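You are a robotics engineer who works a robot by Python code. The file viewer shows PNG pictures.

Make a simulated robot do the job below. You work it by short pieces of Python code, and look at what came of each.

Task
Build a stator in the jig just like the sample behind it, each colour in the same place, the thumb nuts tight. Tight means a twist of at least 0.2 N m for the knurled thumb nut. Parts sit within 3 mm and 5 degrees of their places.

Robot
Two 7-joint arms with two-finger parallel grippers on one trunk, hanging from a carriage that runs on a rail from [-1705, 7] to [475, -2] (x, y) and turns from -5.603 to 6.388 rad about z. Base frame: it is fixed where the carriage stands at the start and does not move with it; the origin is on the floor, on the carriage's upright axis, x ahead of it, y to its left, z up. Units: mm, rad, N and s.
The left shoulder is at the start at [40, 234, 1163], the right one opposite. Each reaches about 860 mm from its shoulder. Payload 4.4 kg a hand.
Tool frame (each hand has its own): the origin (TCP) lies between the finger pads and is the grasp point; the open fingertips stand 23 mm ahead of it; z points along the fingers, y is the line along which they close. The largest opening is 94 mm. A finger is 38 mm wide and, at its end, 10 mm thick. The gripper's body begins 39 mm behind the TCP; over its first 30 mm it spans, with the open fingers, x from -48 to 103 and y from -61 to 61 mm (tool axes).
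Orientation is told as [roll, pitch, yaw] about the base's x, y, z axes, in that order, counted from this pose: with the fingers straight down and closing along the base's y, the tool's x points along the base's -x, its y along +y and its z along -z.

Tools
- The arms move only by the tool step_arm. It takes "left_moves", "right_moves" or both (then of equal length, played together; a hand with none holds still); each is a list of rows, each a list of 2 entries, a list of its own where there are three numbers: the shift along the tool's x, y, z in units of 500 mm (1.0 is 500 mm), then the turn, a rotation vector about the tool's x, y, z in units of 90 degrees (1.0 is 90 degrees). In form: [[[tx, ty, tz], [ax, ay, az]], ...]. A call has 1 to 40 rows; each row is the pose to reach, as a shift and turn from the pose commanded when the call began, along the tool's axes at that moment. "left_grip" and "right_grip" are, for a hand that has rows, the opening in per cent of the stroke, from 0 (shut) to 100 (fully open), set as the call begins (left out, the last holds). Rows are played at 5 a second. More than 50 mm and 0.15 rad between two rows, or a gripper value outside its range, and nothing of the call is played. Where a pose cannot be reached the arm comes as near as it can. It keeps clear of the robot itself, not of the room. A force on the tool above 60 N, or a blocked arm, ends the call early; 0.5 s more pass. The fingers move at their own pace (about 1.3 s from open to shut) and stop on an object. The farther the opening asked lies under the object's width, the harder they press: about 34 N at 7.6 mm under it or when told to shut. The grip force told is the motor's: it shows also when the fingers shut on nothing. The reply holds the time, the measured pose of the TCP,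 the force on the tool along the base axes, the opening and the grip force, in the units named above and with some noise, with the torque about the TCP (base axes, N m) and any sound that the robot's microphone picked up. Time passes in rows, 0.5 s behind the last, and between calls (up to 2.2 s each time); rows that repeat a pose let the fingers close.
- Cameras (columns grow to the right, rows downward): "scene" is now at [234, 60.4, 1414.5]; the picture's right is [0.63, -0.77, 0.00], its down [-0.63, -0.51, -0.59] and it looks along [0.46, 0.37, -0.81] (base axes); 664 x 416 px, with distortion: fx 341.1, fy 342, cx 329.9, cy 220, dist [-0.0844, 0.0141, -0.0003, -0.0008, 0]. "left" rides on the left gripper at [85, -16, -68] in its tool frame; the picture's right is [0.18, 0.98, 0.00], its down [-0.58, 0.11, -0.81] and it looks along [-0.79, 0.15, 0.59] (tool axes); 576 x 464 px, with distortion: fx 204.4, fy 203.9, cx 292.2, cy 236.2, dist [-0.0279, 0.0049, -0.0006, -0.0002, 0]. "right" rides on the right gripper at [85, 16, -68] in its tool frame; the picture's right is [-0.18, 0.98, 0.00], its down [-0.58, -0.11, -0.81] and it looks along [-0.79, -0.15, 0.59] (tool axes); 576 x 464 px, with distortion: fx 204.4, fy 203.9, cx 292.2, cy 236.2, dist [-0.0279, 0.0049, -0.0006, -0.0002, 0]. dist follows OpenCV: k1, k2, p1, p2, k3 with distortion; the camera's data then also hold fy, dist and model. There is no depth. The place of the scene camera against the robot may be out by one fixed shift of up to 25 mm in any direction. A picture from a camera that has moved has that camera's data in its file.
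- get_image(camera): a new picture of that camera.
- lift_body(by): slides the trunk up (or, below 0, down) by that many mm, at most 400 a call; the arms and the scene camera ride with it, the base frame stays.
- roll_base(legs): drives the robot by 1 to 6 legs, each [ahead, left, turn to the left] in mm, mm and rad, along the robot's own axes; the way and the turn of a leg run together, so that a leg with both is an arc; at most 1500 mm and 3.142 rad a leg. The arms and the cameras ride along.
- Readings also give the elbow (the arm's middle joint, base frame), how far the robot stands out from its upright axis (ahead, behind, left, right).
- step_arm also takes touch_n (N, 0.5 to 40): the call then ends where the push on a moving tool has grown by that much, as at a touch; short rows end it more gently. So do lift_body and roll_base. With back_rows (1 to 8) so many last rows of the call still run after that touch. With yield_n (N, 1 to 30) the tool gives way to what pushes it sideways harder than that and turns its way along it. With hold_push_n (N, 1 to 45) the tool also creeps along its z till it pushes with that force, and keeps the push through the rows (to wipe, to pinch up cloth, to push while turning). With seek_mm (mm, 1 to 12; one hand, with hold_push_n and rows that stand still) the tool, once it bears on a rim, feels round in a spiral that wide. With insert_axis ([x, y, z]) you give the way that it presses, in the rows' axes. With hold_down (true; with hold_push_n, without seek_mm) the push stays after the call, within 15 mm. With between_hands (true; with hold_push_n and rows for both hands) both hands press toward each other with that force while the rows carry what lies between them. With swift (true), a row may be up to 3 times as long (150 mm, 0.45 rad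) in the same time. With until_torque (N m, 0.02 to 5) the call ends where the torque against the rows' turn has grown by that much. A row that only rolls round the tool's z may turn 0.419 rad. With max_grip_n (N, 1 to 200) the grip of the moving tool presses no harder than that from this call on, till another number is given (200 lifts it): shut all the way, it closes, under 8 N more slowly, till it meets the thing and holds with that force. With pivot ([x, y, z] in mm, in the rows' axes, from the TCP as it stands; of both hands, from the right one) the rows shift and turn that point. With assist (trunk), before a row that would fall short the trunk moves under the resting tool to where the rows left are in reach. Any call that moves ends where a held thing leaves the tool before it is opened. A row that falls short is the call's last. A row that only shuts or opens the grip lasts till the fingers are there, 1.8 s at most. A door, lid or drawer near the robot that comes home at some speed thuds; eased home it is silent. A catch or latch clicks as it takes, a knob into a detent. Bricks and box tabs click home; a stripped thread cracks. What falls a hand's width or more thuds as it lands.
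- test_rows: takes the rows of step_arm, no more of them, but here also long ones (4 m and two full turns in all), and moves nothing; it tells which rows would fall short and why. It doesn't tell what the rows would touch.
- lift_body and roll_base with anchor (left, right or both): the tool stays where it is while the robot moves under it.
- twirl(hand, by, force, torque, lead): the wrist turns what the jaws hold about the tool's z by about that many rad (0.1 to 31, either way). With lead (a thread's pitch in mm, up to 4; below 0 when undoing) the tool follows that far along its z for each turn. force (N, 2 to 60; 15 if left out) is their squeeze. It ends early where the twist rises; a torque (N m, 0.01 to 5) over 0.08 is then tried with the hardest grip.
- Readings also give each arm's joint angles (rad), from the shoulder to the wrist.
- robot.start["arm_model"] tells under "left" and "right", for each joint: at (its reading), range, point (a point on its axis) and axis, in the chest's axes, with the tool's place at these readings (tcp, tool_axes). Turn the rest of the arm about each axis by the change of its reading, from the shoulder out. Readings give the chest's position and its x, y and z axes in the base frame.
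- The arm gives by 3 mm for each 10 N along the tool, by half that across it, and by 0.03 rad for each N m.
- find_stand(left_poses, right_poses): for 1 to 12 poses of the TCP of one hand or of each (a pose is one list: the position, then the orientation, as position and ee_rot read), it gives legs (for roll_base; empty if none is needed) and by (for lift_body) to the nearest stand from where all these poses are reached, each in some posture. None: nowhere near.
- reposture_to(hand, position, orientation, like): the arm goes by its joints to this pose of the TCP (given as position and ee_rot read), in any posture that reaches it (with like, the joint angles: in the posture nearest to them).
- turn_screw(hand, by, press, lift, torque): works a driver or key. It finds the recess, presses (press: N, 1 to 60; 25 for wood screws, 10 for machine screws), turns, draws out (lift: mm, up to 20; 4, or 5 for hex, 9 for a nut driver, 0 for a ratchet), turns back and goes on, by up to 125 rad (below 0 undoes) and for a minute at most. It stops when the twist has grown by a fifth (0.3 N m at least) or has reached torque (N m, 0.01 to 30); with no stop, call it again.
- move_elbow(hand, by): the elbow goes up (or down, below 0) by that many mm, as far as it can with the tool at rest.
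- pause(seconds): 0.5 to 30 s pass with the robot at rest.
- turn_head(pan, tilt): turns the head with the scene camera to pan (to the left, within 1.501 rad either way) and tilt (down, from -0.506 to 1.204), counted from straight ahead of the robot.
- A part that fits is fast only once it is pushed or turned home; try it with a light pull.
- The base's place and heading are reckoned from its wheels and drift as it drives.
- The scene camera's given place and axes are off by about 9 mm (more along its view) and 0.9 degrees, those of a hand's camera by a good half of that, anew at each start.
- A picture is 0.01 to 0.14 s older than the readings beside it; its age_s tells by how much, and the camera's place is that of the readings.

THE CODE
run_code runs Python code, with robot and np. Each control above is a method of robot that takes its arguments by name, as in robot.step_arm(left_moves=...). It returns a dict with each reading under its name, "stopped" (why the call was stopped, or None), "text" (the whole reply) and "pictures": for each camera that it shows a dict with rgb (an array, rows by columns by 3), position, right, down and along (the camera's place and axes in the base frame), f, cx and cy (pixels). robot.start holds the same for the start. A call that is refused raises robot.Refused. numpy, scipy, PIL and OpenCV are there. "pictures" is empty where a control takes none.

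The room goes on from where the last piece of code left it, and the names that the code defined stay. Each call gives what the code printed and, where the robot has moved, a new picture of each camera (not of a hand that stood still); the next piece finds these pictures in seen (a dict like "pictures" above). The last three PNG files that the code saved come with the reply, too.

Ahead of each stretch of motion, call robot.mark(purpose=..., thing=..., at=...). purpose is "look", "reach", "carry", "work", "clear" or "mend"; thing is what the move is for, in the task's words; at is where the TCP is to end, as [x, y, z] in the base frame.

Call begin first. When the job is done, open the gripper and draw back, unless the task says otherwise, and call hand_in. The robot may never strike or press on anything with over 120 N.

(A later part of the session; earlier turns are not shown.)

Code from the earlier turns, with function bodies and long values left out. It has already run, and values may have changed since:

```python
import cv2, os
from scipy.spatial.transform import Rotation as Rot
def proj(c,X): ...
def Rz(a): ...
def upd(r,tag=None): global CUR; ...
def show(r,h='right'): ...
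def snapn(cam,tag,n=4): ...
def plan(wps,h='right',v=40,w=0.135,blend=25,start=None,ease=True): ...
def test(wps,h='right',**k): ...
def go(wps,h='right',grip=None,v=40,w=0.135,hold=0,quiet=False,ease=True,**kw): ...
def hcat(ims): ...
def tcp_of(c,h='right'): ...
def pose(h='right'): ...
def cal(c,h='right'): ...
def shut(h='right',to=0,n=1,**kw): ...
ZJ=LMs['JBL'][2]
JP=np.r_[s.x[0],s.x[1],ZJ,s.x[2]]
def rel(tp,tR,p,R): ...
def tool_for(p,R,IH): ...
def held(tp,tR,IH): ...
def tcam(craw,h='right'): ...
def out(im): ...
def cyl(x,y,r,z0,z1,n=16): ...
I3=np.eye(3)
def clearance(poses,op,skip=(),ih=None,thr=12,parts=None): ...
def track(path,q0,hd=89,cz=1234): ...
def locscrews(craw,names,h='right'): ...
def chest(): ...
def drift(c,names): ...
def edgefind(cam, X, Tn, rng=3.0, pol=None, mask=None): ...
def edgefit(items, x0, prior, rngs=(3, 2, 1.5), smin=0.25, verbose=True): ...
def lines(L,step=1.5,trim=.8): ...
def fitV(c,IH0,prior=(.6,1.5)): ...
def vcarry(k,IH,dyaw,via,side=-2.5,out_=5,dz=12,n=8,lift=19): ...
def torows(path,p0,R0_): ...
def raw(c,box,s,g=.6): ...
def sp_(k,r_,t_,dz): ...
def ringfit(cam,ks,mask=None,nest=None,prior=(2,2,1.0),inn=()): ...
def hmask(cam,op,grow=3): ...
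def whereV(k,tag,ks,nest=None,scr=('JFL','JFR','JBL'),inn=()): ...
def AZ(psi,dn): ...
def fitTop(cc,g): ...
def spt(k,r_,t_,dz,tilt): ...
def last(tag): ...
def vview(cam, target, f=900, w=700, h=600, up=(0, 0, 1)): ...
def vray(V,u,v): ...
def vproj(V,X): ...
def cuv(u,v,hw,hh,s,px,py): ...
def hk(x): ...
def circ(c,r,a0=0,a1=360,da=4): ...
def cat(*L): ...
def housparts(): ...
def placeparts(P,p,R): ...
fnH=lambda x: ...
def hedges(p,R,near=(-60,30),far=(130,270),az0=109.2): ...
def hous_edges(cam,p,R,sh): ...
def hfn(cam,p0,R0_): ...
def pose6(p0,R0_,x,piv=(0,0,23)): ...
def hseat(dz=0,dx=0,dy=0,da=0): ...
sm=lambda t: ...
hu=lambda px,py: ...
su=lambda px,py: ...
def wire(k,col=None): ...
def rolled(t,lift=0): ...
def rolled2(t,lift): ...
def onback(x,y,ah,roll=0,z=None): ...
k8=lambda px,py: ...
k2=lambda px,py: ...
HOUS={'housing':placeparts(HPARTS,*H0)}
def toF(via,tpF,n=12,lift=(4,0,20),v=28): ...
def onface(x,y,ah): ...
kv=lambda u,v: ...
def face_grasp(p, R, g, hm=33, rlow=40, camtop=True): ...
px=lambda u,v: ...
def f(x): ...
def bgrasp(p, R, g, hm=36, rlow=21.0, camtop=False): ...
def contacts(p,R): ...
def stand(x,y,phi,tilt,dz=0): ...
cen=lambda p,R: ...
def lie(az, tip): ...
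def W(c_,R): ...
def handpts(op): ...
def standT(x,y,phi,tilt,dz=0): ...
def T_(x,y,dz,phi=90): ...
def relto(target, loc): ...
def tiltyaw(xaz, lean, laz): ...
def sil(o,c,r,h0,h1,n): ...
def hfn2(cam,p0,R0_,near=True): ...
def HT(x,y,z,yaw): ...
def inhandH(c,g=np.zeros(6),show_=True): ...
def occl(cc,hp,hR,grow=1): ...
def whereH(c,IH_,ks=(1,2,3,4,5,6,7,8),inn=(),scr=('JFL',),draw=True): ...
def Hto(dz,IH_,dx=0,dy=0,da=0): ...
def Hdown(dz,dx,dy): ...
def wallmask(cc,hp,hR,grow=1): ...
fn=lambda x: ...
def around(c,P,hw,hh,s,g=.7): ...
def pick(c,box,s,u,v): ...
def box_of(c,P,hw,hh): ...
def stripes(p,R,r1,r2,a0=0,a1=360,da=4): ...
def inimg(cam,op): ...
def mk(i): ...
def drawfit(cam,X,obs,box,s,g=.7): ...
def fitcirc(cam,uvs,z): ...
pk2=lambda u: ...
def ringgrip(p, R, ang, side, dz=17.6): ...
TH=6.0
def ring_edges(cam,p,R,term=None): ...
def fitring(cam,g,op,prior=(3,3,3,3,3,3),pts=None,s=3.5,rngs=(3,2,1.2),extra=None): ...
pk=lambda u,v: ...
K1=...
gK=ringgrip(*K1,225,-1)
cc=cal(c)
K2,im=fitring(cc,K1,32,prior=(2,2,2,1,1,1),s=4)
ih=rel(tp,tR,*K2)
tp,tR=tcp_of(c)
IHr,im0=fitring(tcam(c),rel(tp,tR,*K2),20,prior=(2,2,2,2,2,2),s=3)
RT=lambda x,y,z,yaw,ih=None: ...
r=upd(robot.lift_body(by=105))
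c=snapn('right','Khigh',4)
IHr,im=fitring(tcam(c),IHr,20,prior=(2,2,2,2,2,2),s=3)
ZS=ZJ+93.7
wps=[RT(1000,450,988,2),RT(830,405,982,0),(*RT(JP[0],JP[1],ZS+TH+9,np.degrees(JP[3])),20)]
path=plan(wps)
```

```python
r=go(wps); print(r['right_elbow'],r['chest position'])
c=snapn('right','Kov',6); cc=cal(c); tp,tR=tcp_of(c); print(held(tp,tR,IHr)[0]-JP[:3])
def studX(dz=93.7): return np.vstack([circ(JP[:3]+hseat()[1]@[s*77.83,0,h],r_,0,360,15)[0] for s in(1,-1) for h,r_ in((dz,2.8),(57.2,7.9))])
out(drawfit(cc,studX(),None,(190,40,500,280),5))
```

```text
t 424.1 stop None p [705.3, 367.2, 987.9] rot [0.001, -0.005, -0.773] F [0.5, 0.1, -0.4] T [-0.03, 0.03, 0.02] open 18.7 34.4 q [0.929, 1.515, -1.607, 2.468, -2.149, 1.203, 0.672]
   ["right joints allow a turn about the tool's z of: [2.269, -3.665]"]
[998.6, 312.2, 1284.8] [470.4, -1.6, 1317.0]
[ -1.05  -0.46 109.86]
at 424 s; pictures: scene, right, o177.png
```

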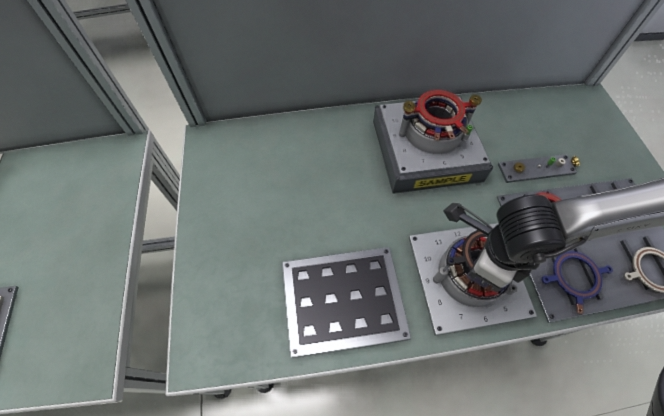

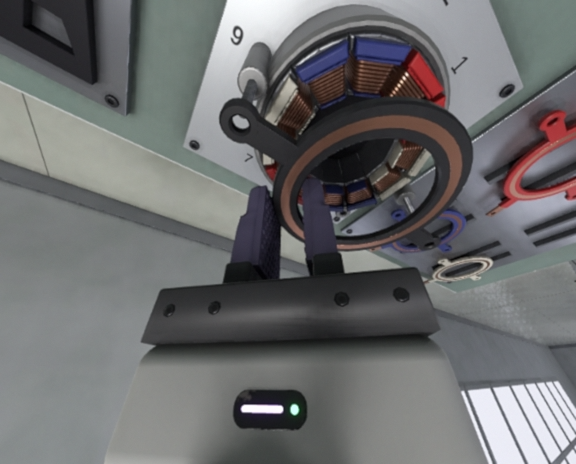

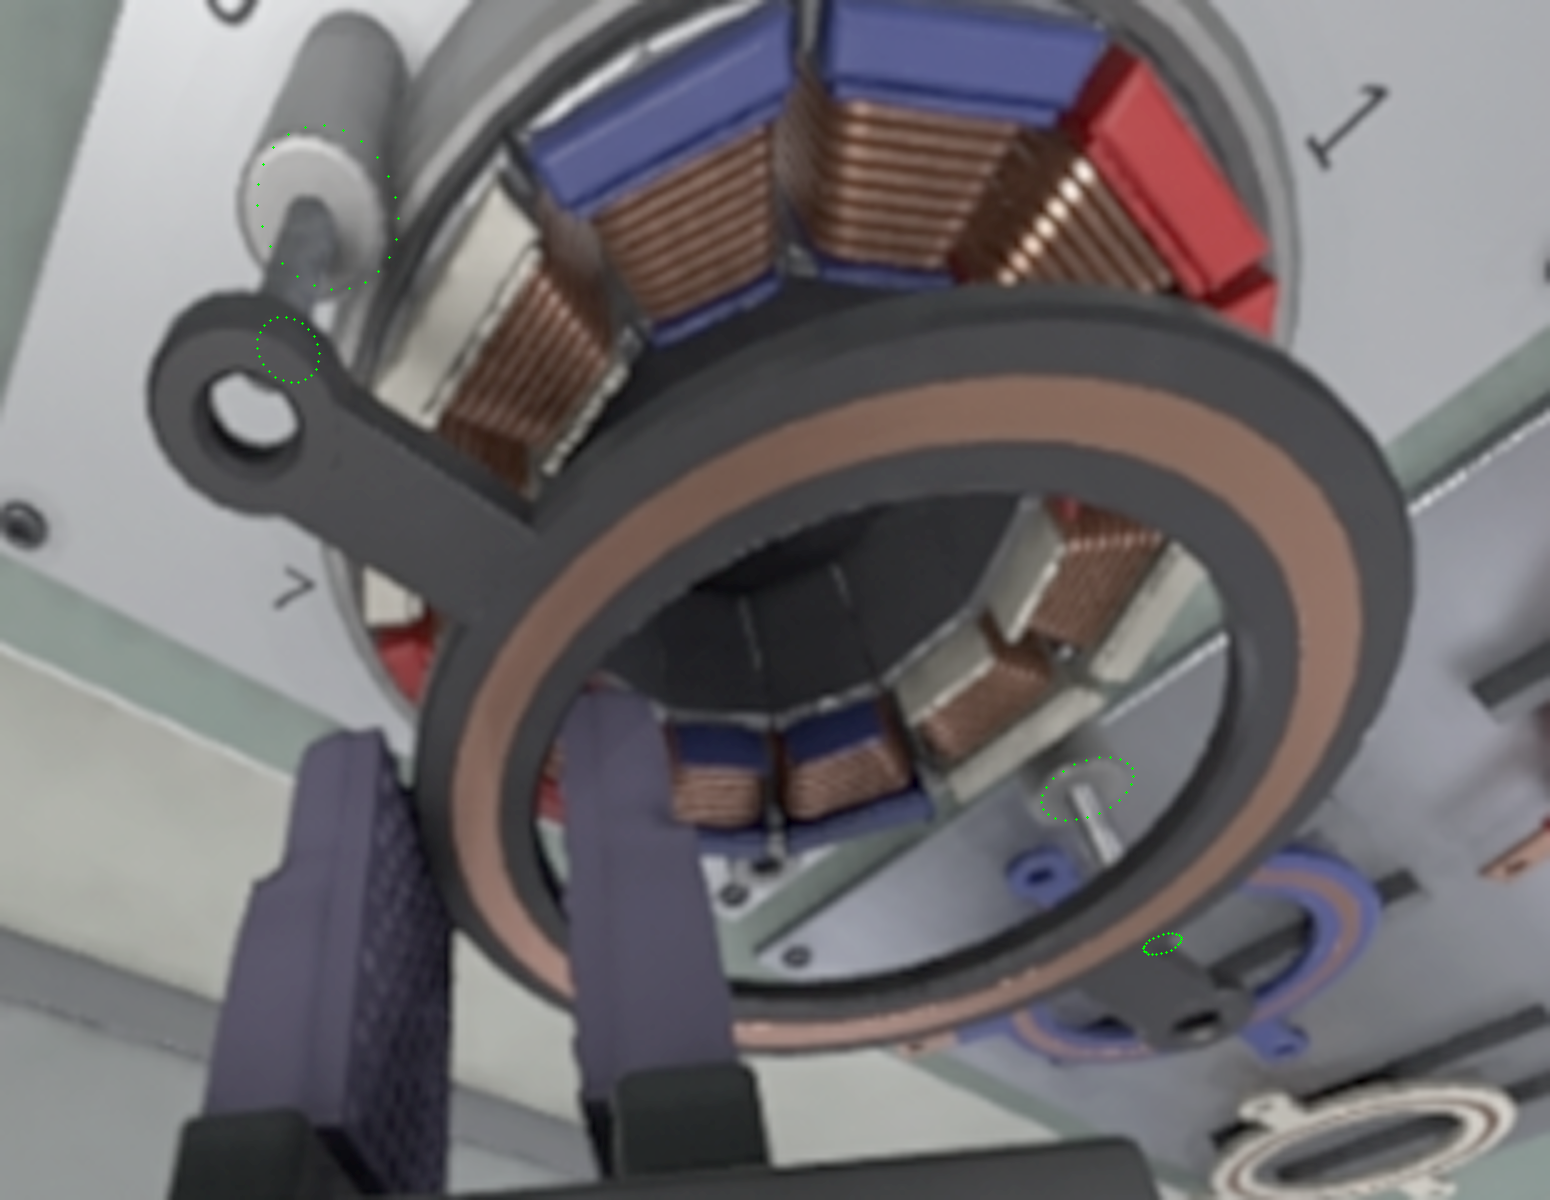

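```python
def ringmask(cam,p,R,grow=2):
    m=np.zeros(cam['rgb'].shape[:2],np.uint8); a=np.radians(np.arange(0,361,8))
    def fill(V): cv2.fillConvexPoly(m,cv2.convexHull(proj(cam,np.array(V)@R.T+p).round().astype(np.int32)),1)
    for a0,a1 in zip(a[:-1],a[1:]): fill([[r_*np.cos(t),r_*np.sin(t),h] for t in(a0,a1) for r_ in(39,54) for h in(0,-TH)])
    for s in(1,-1):
        fill([[s*x_,y_,h] for x_ in(52,78) for y_ in(-6.6,6.6) for h in(0,-TH)]); fill([[s*77.83+8.3*np.cos(t),8.3*np.sin(t),h] for t in a for h in(0,-TH)])
    return cv2.dilate(m,np.ones((2*grow+1,)*2,np.uint8))>0
STUD={-1:JP[:3]+hseat()[1]@[-77.83,0,0],1:JP[:3]+hseat()[1]@[77.83,0,0]}
def studedges(cam,s,h0=60,hb=(25,54),top=True):
    o=np.array(cam['position'])-STUD[s]; L=[sil(o,[0,0],2.85,h0,91,12),sil(o,[0,0],7.95,*hb,8)]
    if top:
        az=np.degrees(np.arctan2(o[1],o[0])); L.append(circ([0,0,56.9],7.9,az+110,az+250,14))
    X,T=cat(*L); return X+STUD[s],T
l=locscrews(c,['JFL','JBR','JFR'][:2]); cc=cal(l); hp,hR=held(*tcp_of(l),IHr); m=ringmask(cc,hp,hR)|inimg(cc,19)
x,obs,X=ringfit(cc,[3,4,5,9,10,11,12],m); print('lips vs screws',x)
ims=[]
for s in(-1,1):
    X,T=studedges(cc,s,hb=(20,54) if s<0 else (50,55)); fn=lambda x:(X+np.r_[x,0],T)
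    x,obs=edgefit([(cc,fn,m)],[0,0],[1,1]); u=proj(cc,STUD[s]+[0,0,65]).round().astype(int); ims.append(drawfit(cc,fn(x)[0],obs[0],(u[0]-30,u[1]-42,u[0]+30,u[1]+42),12))
    print('stud',s,'offset',x,'ear err',hp+hR@[s*77.83,0,-TH]-STUD[s]-np.r_[x,93.7])
out(hcat(ims))
```

```text
screws shift [-0.95 -1.22  0.6 ] [ 0.15  0.17 -0.02 -0.2 ]
edgefit [ 1.03  0.05 -1.08] n 65 med|r| 0.22
lips vs screws [ 1.03  0.05 -1.08]
edgefit [-0.43 -0.84] n 34 med|r| 0.43
stud -1 offset [-0.43 -0.84] ear err [0.35 1.75 9.21]
edgefit [-0.09 -0.83] n 34 med|r| 0.45
stud 1 offset [-0.09 -0.83] ear err [0.02 1.44 9.92]
at 424 s; pictures: o178.png
```

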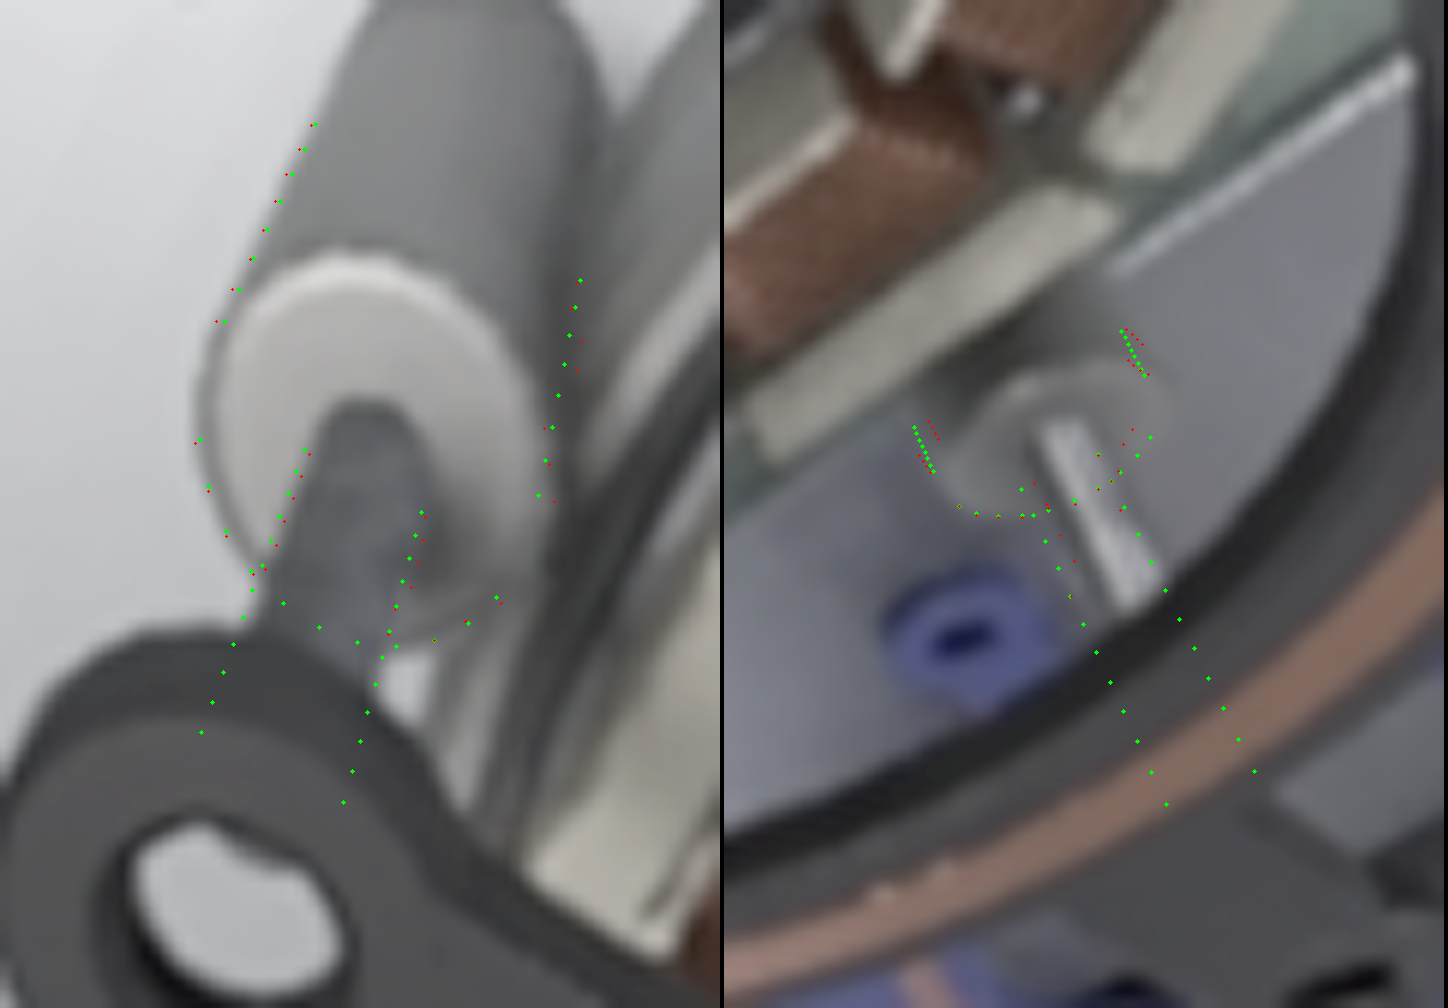

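```python
def whereR(c,ih,scr=('JFL','JBR'),ks=(3,4,5,9,10,11,12),h0=60):
    l=locscrews(c,list(scr)); cc=cal(l); hp,hR=held(*tcp_of(l),ih); m=ringmask(cc,hp,hR)|inimg(cc,19); ims=[]; E={}
    for s in(-1,1):
        X,T=studedges(cc,s,h0=h0,hb=(20,54) if s<0 else (50,55)); fn=lambda x:(X+np.r_[x,0],T)
        x,obs=edgefit([(cc,fn,m)],[-.3,-.8],[1,1],verbose=False); u=proj(cc,STUD[s]+[0,0,78]).round().astype(int)
        ims.append(drawfit(cc,np.vstack([fn(x)[0],circ(STUD[s]+np.r_[x,93.7],2.8,0,360,20)[0],circ(hp+hR@[s*77.83,0,0],4.5,0,360,20)[0]]),None,(u[0]-30,u[1]-45,u[0]+30,u[1]+40),12))
        E[s]=hp+hR@[s*77.83,0,-TH]-STUD[s]-np.r_[x,93.7]; print('stud',s,'offset',x,'ear err',E[s])
    out(hcat(ims)); return E
p0,R0_=pose(); r=go([(p0+[-.2,-1.55,-3],R0_,1.6),(p0+[-.2,-1.55,-7.3],R0_,2)],touch_n=2.5)
c=snapn('right','Kov2',6); E=whereR(c,IHr)
```

```text
t 425.6 stop None p [706.2, 365.7, 980.0] rot [0.001, -0.005, -0.773] F [-1.1, 0.7, -1.7] T [-0.01, -0.03, -0.02] open 18.7 33.9 q [0.913, 1.506, -1.618, 2.456, -2.173, 1.187, 0.679]
   ["right joints allow a turn about the tool's z of: [2.269, -3.665]"]
screws shift [-0.9  -1.08 -0.39] [ 0.08  0.15  0.03 -0.12]
stud -1 offset [-0.33 -0.62] ear err [1.03 0.72 1.16]
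stud 1 offset [ 1.86 -0.41] ear err [-1.16  0.23  1.74]
at 426 s; pictures: scene, right, o179.png
```

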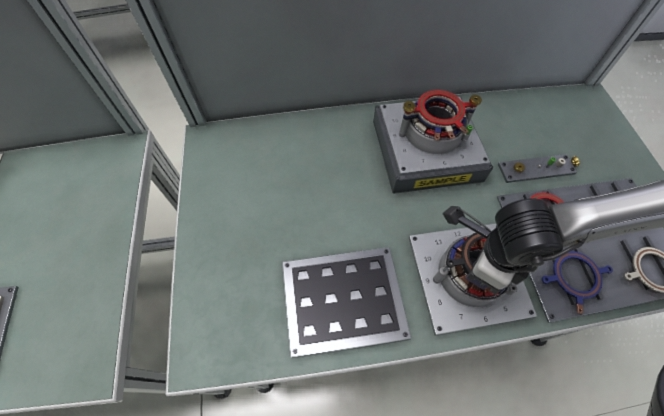

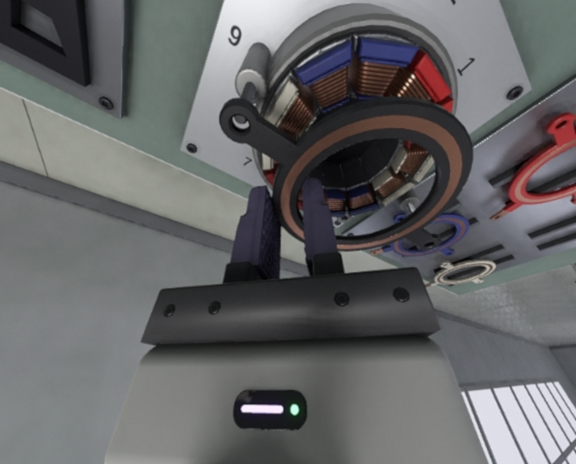

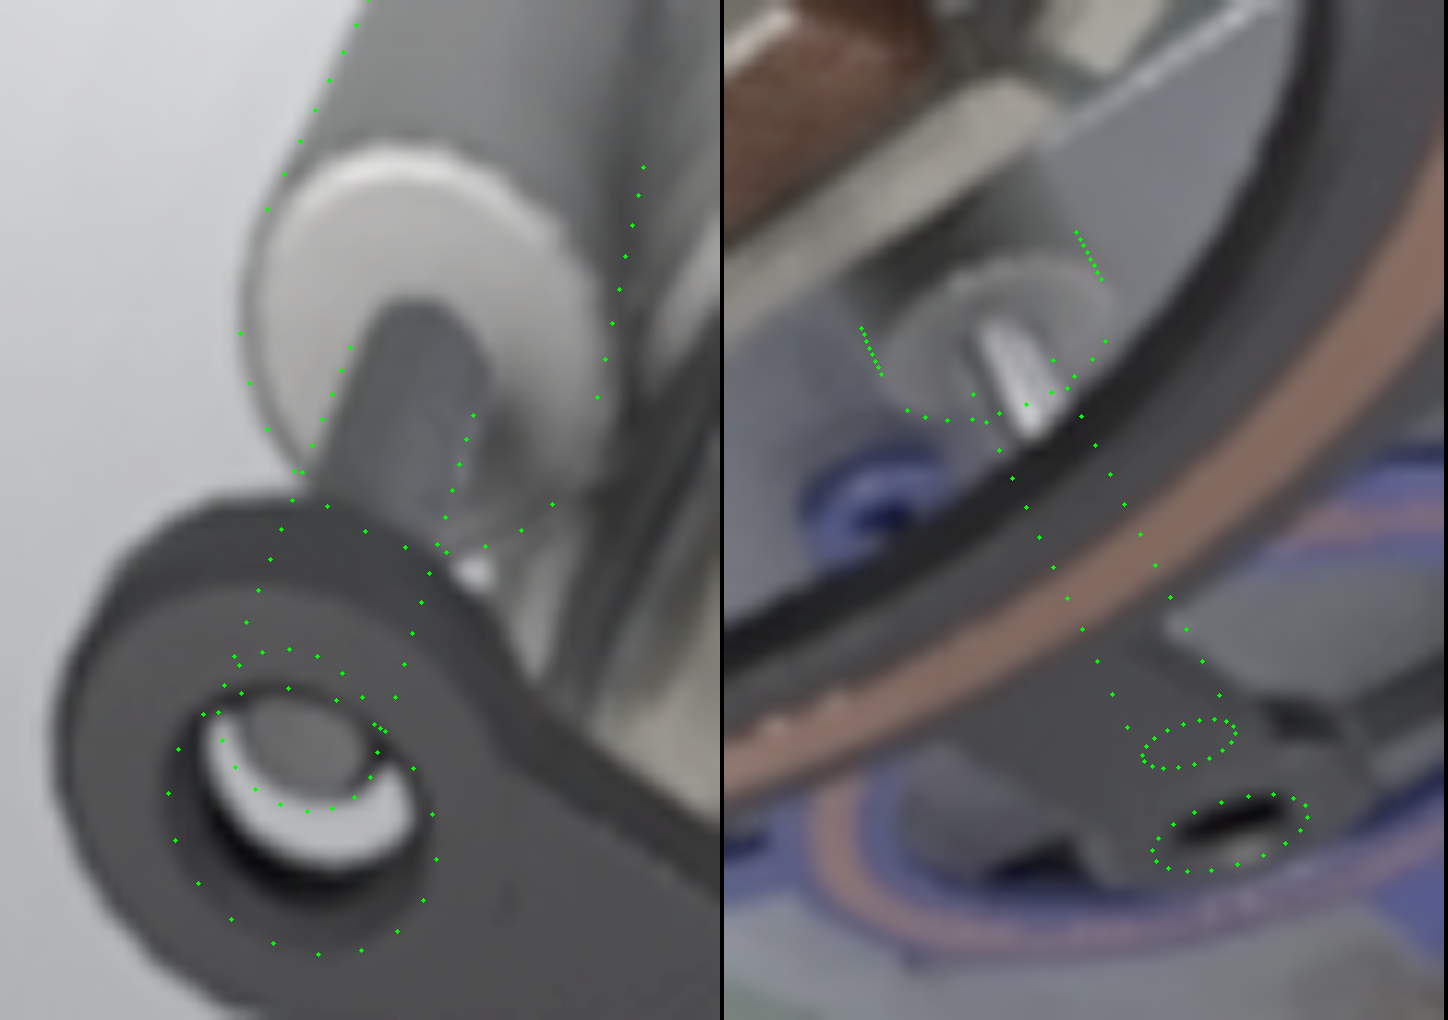

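```python
p0,R0_=pose(); d=np.array([-.7,-.5,0])
r=go([(p0+d+[0,0,-.5],R0_,.8),(p0+d+[0,0,-7],R0_,1.5),(p0+d+[0,0,-34],R0_,4.5),(p0+d+[0,0,-39.5],R0_,2)],touch_n=3)
c=snapn('right','Kdn',6); ih,im=fitring(tcam(c),IHr,20,prior=(2,2,2,2,2,2),s=4); out(im); print(ih[0]-IHr[0],pose()[0]-p0)
l=locscrews(c,['JFL','JBR']); print(held(*tcp_of(l),ih)[0]-JP[:3])
```

```text
t 429.3 stop stopped in row 16 (right hand): the force on the tool changed by as much as was asked; the commanded pose now lies on the row's line, as far along as the tool got p [706.0, 364.3, 942.5] rot [0.001, -0.005, -0.773] F [0.0, -0.3, 0.6] T [-0.04, 0.02, 0.0] open 18.7 34.2 q [0.846, 1.449, -1.651, 2.386, -2.262, 1.129, 0.71]
   ["right joints allow a turn about the tool's z of: [2.269, -3.665]", "stopped in row 16 (right hand): the force on the tool changed by as much as was asked; the commanded pose now lies on the row's line, as far along as the tool got"]
edgefit [ 0.04  0.04 -0.14 -0.06  0.03  0.03] n 217 med|r| 0.2
[-0.    0.06  0.14] [ -0.27  -0.39 -35.79]
screws shift [ 0.   -0.14  0.59] [ 0.11  0.45 -0.08 -0.4 ]
[-0.41 -1.3  64.34]
at 429 s; pictures: scene, right, o180.png
```

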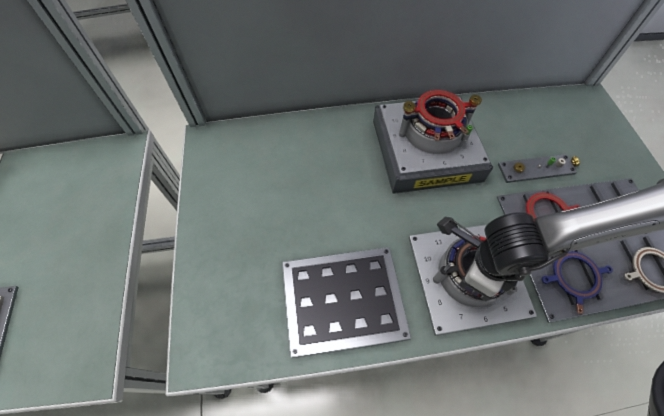

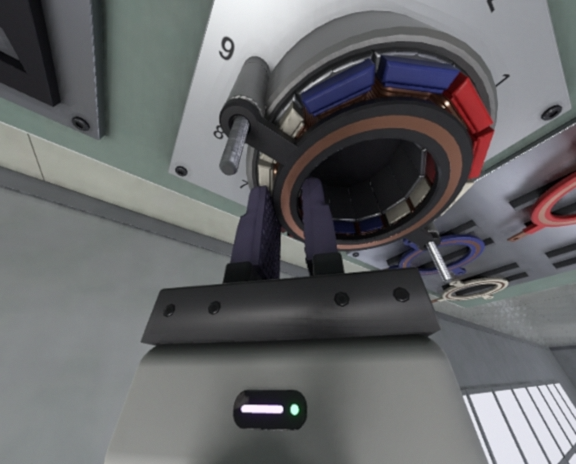

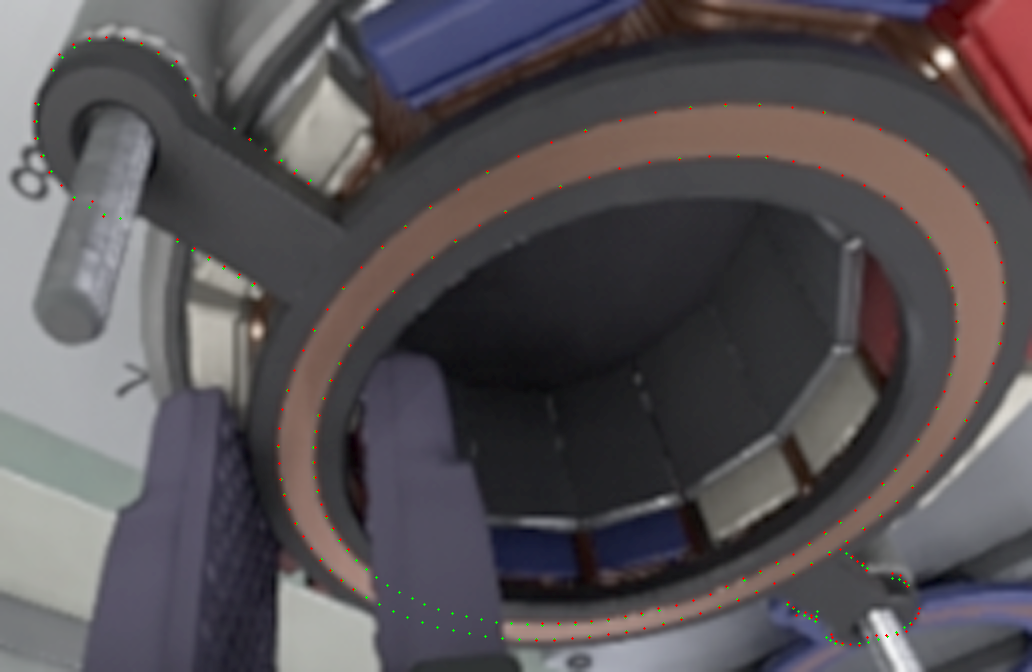

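```python
robot.mark(purpose='clear',thing='black bus ring',at=[706,364,960])
r=upd(robot.step_arm(right_moves=[[[0,0,-.6/500],[0,0,0]]]*3,right_grip=31/94*100)); show(r)
c=snapn('right','Krel',4); l=locscrews(c,['JFL','JBR']); cc=cal(l)
Ks,im=fitring(cc,(JP[:3]+[-.3,-.9,63.3],Rz(JP[3])),31,prior=(2,2,2,2,2,2),s=3); print('seat',Ks[0]-JP[:3],np.degrees(Rot.from_matrix(Ks[1]).as_euler('xyz')))
HOUS['stack']=[cyl(JP[0],JP[1],54.5,ZJ+57,ZJ+63.5)]
B0=(np.array([971.3,356.6,869.9]),Rz(0)); gB=ringgrip(*B0,215,-1,dz=17.8)
p0,R0_=pose(); pre=(gB[0]+[0,0,24],gB[1])
wps=[(p0+[0,0,18],R0_,8),(np.array([790,340,960.]),R0_,35),(np.array([890,330,945.]),gB[1],35),(pre[0]+[-4,0,12],gB[1],25),(*pre,12)]
path=plan(wps); res=clearance(path[2:],31); assert min([v[0] for v in res.values()]+[9])>4
robot.mark(purpose='reach',thing='blue bus ring',at=gB[0].tolist())
r=go(wps); print(r['right_elbow'])
c=snapn('right','Bpre',5); cc=cal(c); B1,im=fitring(cc,B0,31,prior=(2,2,1.5,.5,.5,2),s=4); out(im); print(B1[0],np.degrees(Rot.from_matrix(B1[1]).as_euler('xyz')))
```

```text
t 430.5 stop None p [706.0, 364.3, 942.6] rot [0.001, -0.005, -0.773] F [-0.1, 0.4, 0.5] T [0.02, 0.01, 0.0] open 30.7 0.0 q [0.846, 1.449, -1.651, 2.386, -2.262, 1.129, 0.71]
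   ["right joints allow a turn about the tool's z of: [2.269, -3.665]"]
screws shift [ 0.05 -0.08  0.6 ] [ 0.1   0.42 -0.07 -0.37]
edgefit [-0.18 -0.38  0.15  0.15 -0.04 -0.13] n 217 med|r| 0.2
seat [-0.48 -1.28 63.45] [ 0.15 -0.04 -0.31]
{('finger', 'stack'): (10.6, 3)}
t 433.4 stop None p [935.2, 330.7, 911.5] rot [-0.004, -0.002, -0.961] F [0.9, 0.1, 0.2] T [0.01, 0.0, 0.02] open 30.8 0.0 q [0.698, 1.84, -1.855, 2.066, -2.101, 0.497, 0.302]
   ["right joints allow a turn about the tool's z of: [3.316, -4.189]"]
[1029.5, 225.9, 1368.2]
edgefit [ 0.41 -2.64  0.55  0.03 -0.04 -1.08] n 221 med|r| 0.15
[971.71 353.96 870.45] [ 0.03 -0.04 -1.08]
at 433 s; pictures: scene, right, o181.png
```

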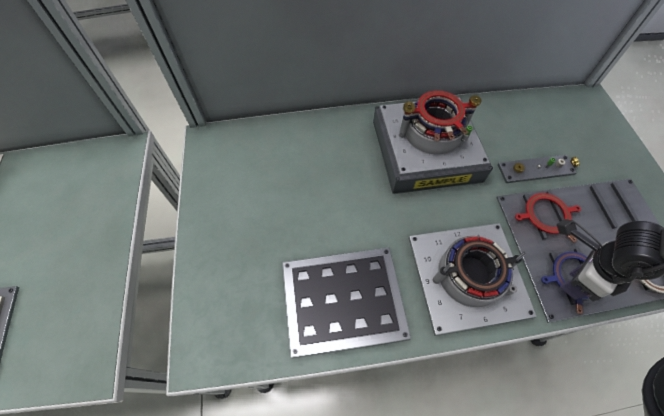

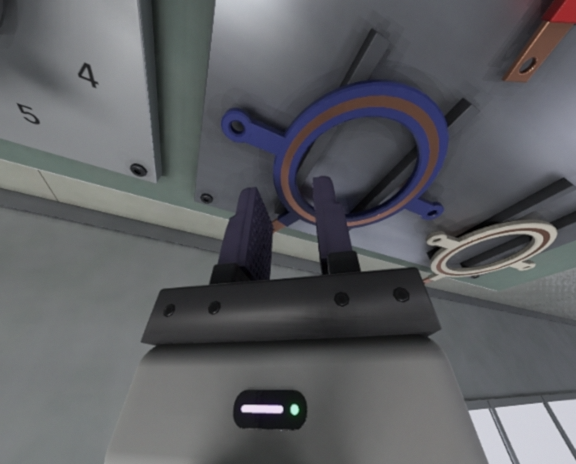

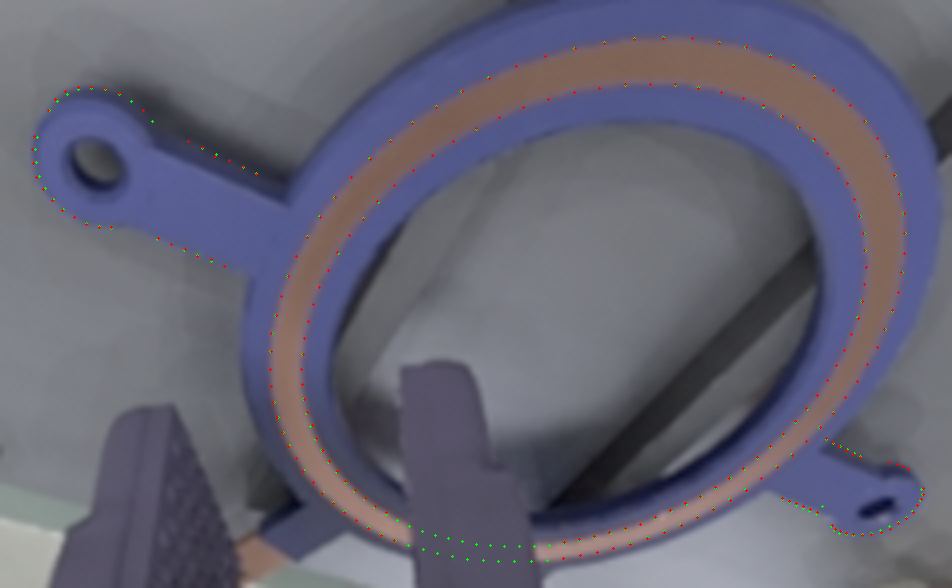

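```python
gB=ringgrip(*B1,215,-1,dz=17.8)
r=go([(gB[0]+[0,0,9],gB[1],8),(*gB,3.5)],touch_n=4)
c=snapn('right','Bat',4); B2,im=fitring(cal(c),B1,31,prior=(2,2,2,1,1,1),s=3); tp,tR=tcp_of(c); ih=rel(tp,tR,*B2); print(ih[0])
assert abs(ih[0][1]-44)<2.5 and 16<ih[0][2]<19
r=shut()
robot.mark(purpose='carry',thing='blue bus ring',at=tool_for(JP[:3]+[0,0,69.4],Rz(JP[3]),ih)[0].tolist())
r=go([(tp+[0,0,8],tR,4),(tp+[0,8,104],tR,14)])
c=snapn('right','Bhigh',5); IHr,im=fitring(tcam(c),ih,20,prior=(2,2,2,2,2,2),s=3); out(im); print(IHr[0],held(*tcp_of(c),IHr)[0])
```

```text
t 435.0 stop None p [934.5, 328.9, 889.4] rot [0.003, 0.003, -0.975] F [-1.0, -1.0, 3.6] T [0.06, 0.0, -0.01] open 30.7 0.1 q [0.709, 1.784, -1.913, 2.023, -2.194, 0.463, 0.41]
   ["right joints allow a turn about the tool's z of: [3.316, -4.189]"]
edgefit [-0.41  0.94  0.55  0.01 -0.05  0.05] n 221 med|r| 0.19
[ 0.7  43.57 18.68]
t 435.8 stop None p [932.2, 327.5, 889.7] rot [0.002, 0.003, -0.98] F [-4.6, -4.0, 5.8] T [-0.04, -0.01, -0.19] open 18.1 34.0 q [0.712, 1.784, -1.913, 2.03, -2.199, 0.464, 0.421]
   ["right joints allow a turn about the tool's z of: [3.316, -4.189]"]
t 438.3 stop None p [938.8, 340.1, 992.6] rot [0.003, 0.004, -0.967] F [-0.6, -0.1, -1.1] T [-0.01, 0.01, 0.01] open 18.1 33.8 q [0.667, 2.044, -1.665, 2.196, -1.843, 0.606, 0.075]
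   ["right joints allow a turn about the tool's z of: [2.967, -4.363]"]
edgefit [ 0.72 -0.7   0.12 -0.01 -0.14 -0.6 ] n 220 med|r| 0.2
[-0.29 43.75 18.55] [974.31 364.08 974.28]
at 438 s; pictures: scene, right, o182.png
```

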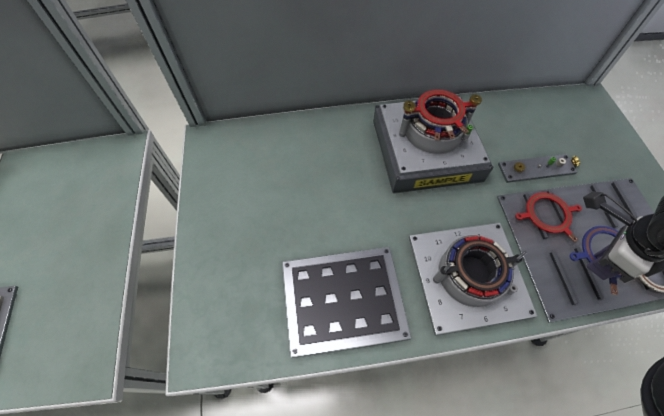

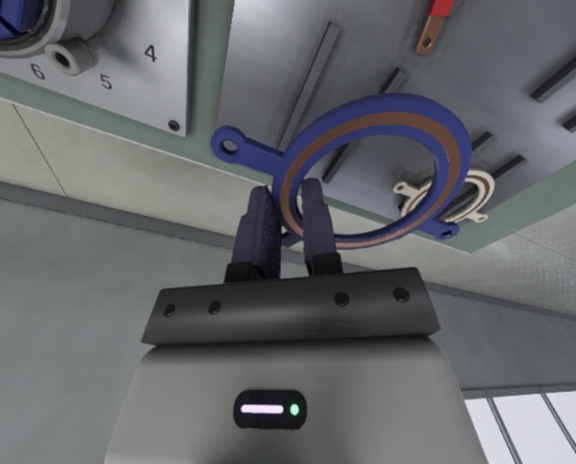

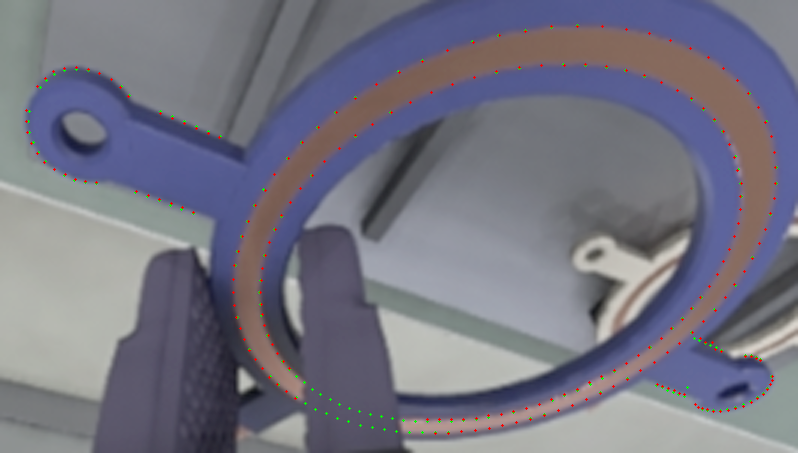

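```python
def overstuds():
    e=JP[:2]+[-.3-.7,-.8-.9]; ya=np.degrees(JP[3]); hp=held(*pose(),IHr)[0]
    wps=[(*RT(*(hp[:2]*.25+e*.75),ZS+TH+12,ya),32),(*RT(*e,ZS+TH+9.5,ya),14),(*RT(*e,ZS+TH+3.2,ya),4)]
    r=go(wps); print(r['right_elbow']); return snapn('right','Rov',6)
c=overstuds(); ih,im=fitring(tcam(c),IHr,20,prior=(1,1,1,1,1,1),s=3); print(ih[0]-IHr[0]); E=whereR(c,IHr,h0=66)
```

```text
t 441.2 stop None p [700.3, 369.9, 982.0] rot [0.003, 0.001, -0.951] F [0.5, 0.1, -0.2] T [0.0, 0.09, 0.02] open 18.1 33.5 q [0.773, 1.494, -1.45, 2.452, -2.161, 1.21, 0.852]
   ["right joints allow a turn about the tool's z of: [2.094, -3.84]"]
[994.2, 312.9, 1278.0]
edgefit [-0.01 -0.02 -0.02 -0.02  0.03 -0.15] n 216 med|r| 0.2
[-0.01 -0.02  0.02]
screws shift [ 0.16 -1.39 -0.47] [-0.02 -0.    0.04 -0.02]
stud -1 offset [0.17 2.3 ] ear err [-0.14 -2.7   1.88]
stud 1 offset [-6.02 -2.43] ear err [6.05 2.12 2.36]
at 441 s; pictures: scene, right, o183.png
```

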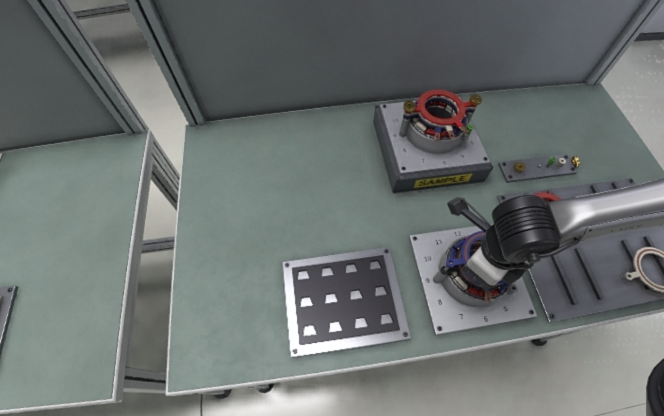

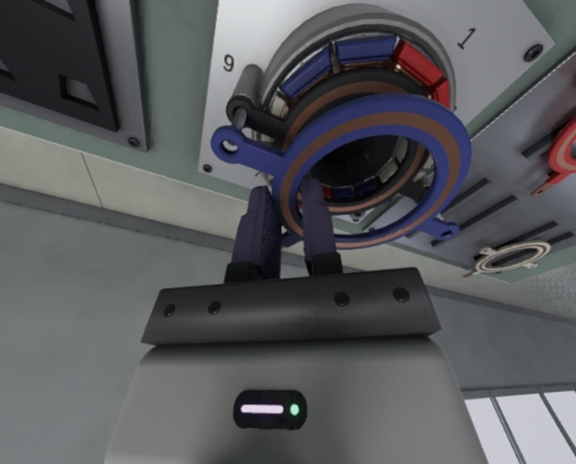

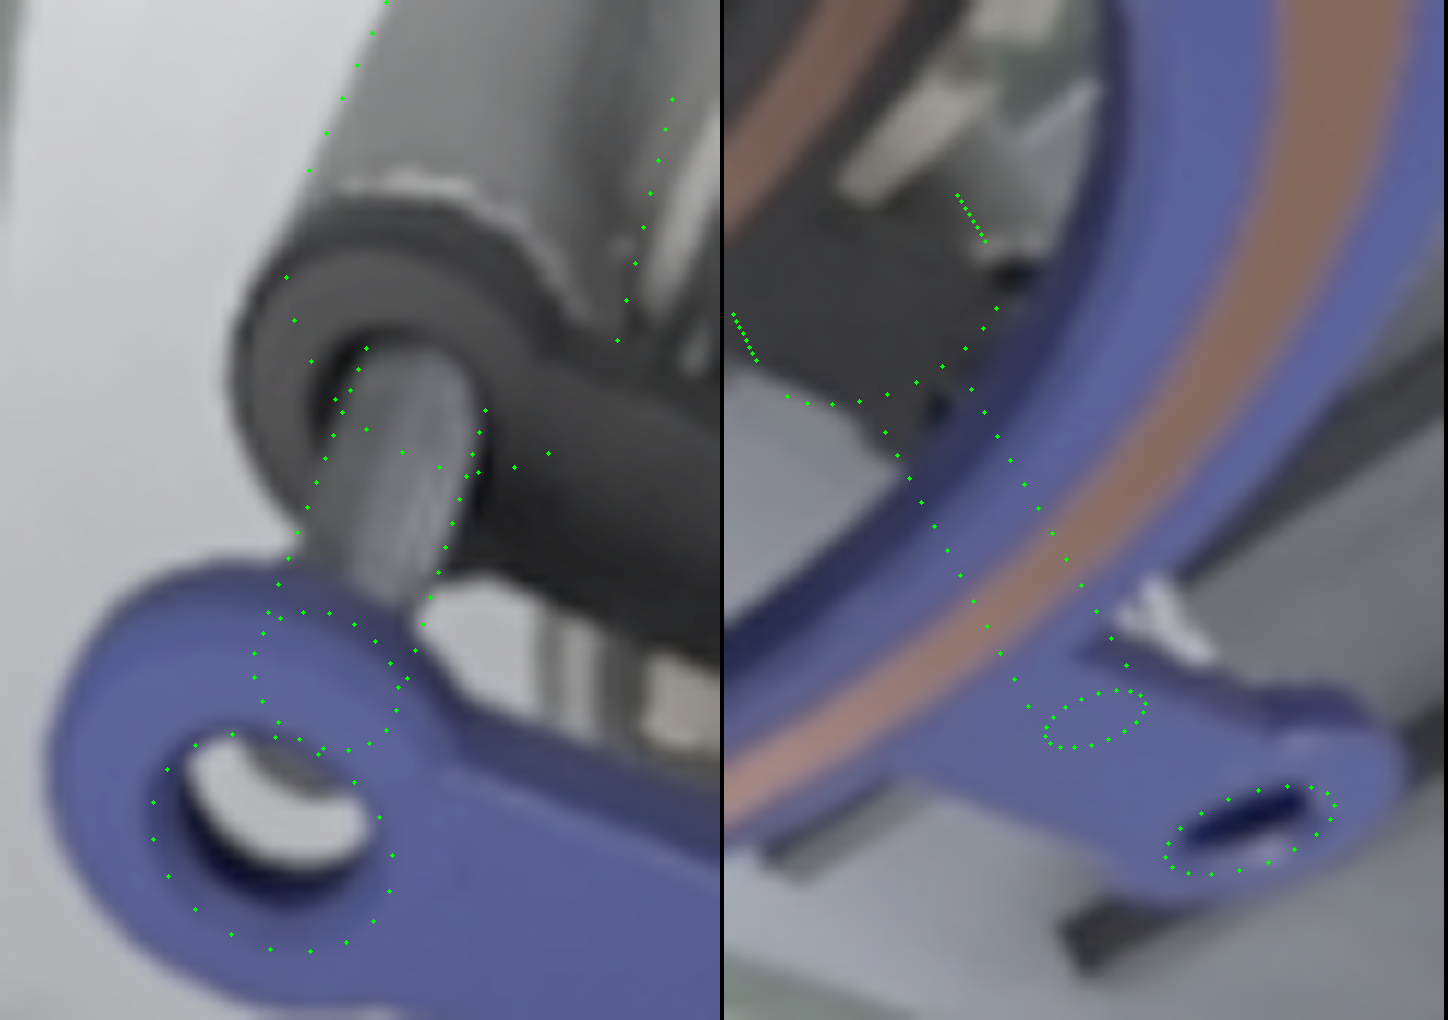

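```python
def lowerring(d,h,top):
    # h: height of the ring's underside above the stud tips; top: where its top face should end
    p0,R0_=pose(); d=np.r_[d,0]; tot=93.7+TH+h-top
    r=go([(p0+d+[0,0,-max(h-1,.4)],R0_,1.0),(p0+d+[0,0,-h-5],R0_,1.5),(p0+d+[0,0,-tot+3],R0_,4.5),(p0+d+[0,0,-tot-2],R0_,1.8)],touch_n=3)
    c=snapn('right','Rdn',6); ih,im=fitring(tcam(c),IHr,20,prior=(2,2,2,2,2,2),s=4); out(im); print(ih[0]-IHr[0],pose()[0]-p0)
    l=locscrews(c,['JFL','JBR']); print('ring at',held(*tcp_of(l),ih)[0]-JP[:3]); return c
c=lowerring([0,0],2.1,69.3)
```

```text
t 444.6 stop stopped in row 15 (right hand): the force on the tool changed by as much as was asked; the commanded pose now lies on the row's line, as far along as the tool got p [700.0, 371.9, 950.2] rot [0.003, 0.002, -0.949] F [0.4, -0.4, 1.5] T [-0.03, 0.02, 0.0] open 18.1 33.9 q [0.719, 1.445, -1.48, 2.388, -2.236, 1.161, 0.866]
   ["right joints allow a turn about the tool's z of: [2.094, -3.84]", "stopped in row 15 (right hand): the force on the tool changed by as much as was asked; the commanded pose now lies on the row's line, as far along as the tool got"]
edgefit [ 0.04 -0.01 -0.04 -0.04  0.08 -0.17] n 219 med|r| 0.2
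[-0.03  0.02  0.04] [ -1.06   2.51 -31.86]
screws shift [-0.59  1.97  0.71] [-0.02 -0.2  -0.    0.16]
ring at [-0.23 -1.2  68.8 ]
at 445 s; pictures: scene, right, o184.png
```

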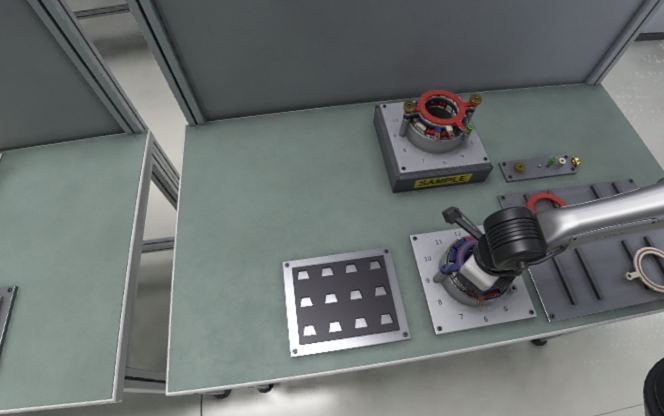

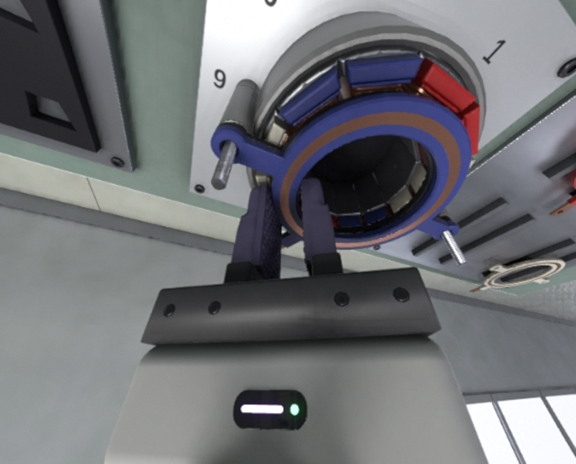

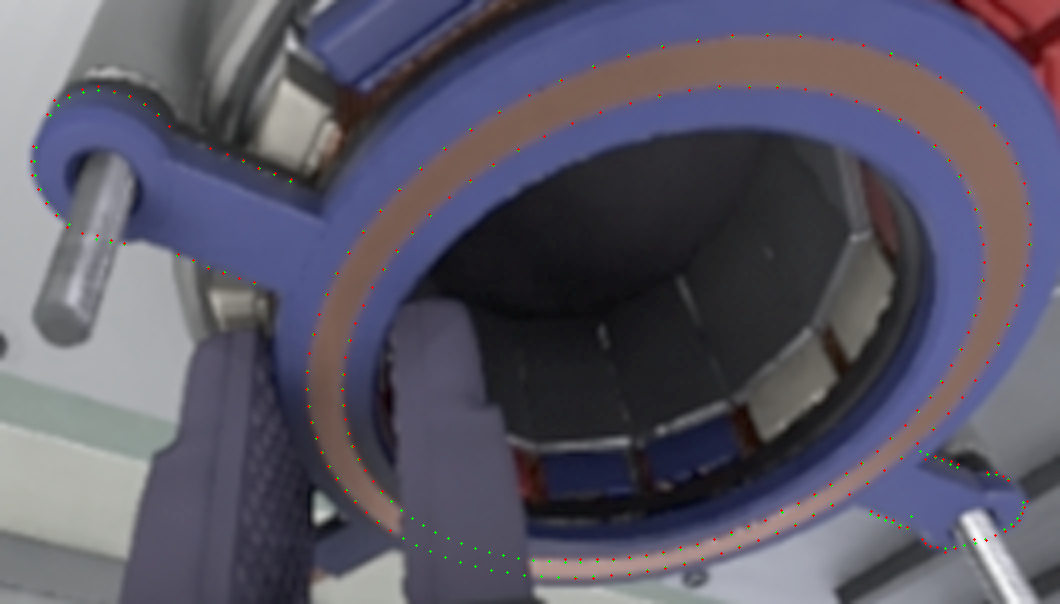

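```python
ck=cal(locscrews(last('Kpre'),['GBR']))
W0,im=fitring(ck,(np.array([1165,329,870.4]),I3),32,prior=(4,4,1,.5,.5,4),pts=[(-1,np.array([23.5,129.])),(49.1,np.array([110,141.])),(49.1,np.array([199,208.])),(49.1,np.array([76,165.]))],s=4); out(im); print(W0[0],np.degrees(Rot.from_matrix(W0[1]).as_euler('xyz')))
def leave_to(name,g,via):
    p0,R0_=pose(); pre=(g[0]+[0,0,24],g[1])
    wps=[(p0+[0,0,16],R0_,8)]+[(np.array(v,float),g[1],38) for v in via]+[(pre[0]+[-5,0,12],g[1],28),(*pre,12)]
    path=plan(wps); res=clearance(path[2:],31); tr=track(path+[g],CUR['right_joint angles'],hd=113.2,cz=chest()[0][2]); print(tr.round(2)[::3]); print('min q6',tr[:,5].min()); return wps
HOUS['stack']=[cyl(JP[0],JP[1],54.5,ZJ+57,ZJ+69.5)]
gW=ringgrip(*W0,215,-1,dz=19); wps=leave_to('white',gW,[(790,345,968),(1000,330,950)])
```

```text
screws shift [ 0.94 -1.06  0.06] [ 0.01 -0.04]
edgefit [-0.87  3.83 -0.65  0.35  0.38  2.17] n 228 med|r| 0.3
[1164.13  332.83  869.75] [0.36 0.38 2.17]
{('finger', 'stack'): (10.5, 0)}
[[   0.72    1.45   -1.48    2.39   -2.23    1.16    0.86    0.   1261.18]
 [   0.71    1.59   -1.5     2.43   -2.22    1.07    0.78    0.01 1300.97]
 [   0.62    1.85   -1.6     2.33   -2.18    0.74    0.51    0.01 1376.24]
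 [   0.5     1.96   -1.66    2.1    -1.91    0.44    0.09    0.04 1414.01]
 [   0.6     1.96   -1.85    1.85   -1.38    0.34   -0.56    0.06 1406.85]
 [   0.93    1.96   -2.14    1.59   -1.05    0.44   -1.03    0.03 1373.37]
 [   1.07    1.88   -2.33    1.48   -0.94    0.41   -1.14    0.02 1341.86]]
min q6 0.3379796265417804
at 445 s; pictures: o185.png
```

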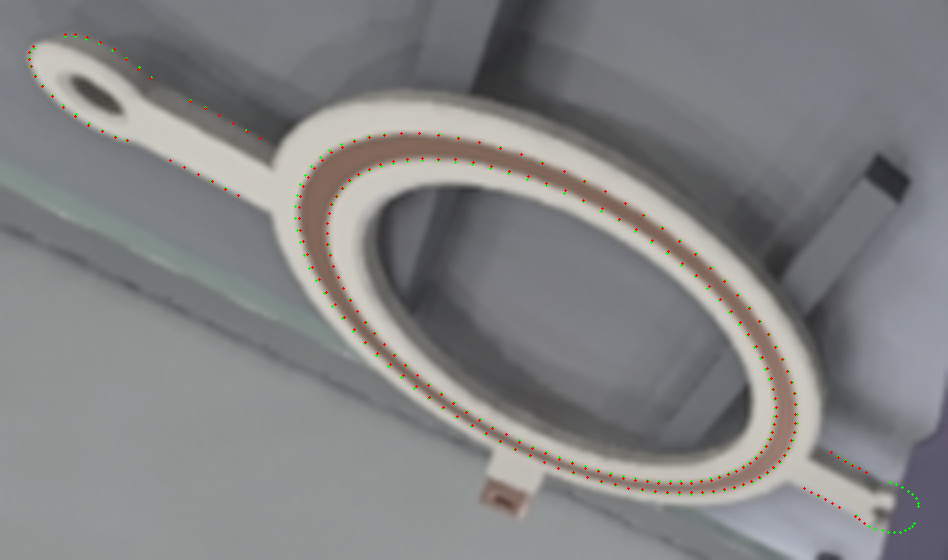

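```python
robot.mark(purpose='clear',thing='blue bus ring',at=[700,372,966])
r=upd(robot.step_arm(right_moves=[[[0,0,-.3/500],[0,0,0]]]*2,right_grip=31/94*100))
robot.mark(purpose='reach',thing='white bus ring',at=gW[0].tolist())
r=go(wps); print(r['right_elbow'])
c=snapn('right','Wpre',5); cc=cal(c); W1,im=fitring(cc,W0,31,prior=(2,2,1.5,.5,.5,2),s=4); out(im); print(W1[0],np.degrees(Rot.from_matrix(W1[1]).as_euler('xyz')))
```

```text
t 449.5 stop None p [1129.8, 303.4, 913.7] rot [-0.002, 0.009, -0.927] F [0.0, -0.1, 1.1] T [0.0, -0.01, 0.02] open 30.9 0.2 q [0.902, 1.918, -2.173, 1.539, -0.901, 0.407, -1.154]
   ["right joints allow a turn about the tool's z of: [5.585, -2.094]"]
[1039.3, 186.5, 1367.7]
edgefit [ 1.1  -0.37  0.97  0.01 -0.54  0.36] n 221 med|r| 0.28
[1165.26  332.49  870.71] [ 0.37 -0.17  2.53]
at 450 s; pictures: scene, right, o186.png
```

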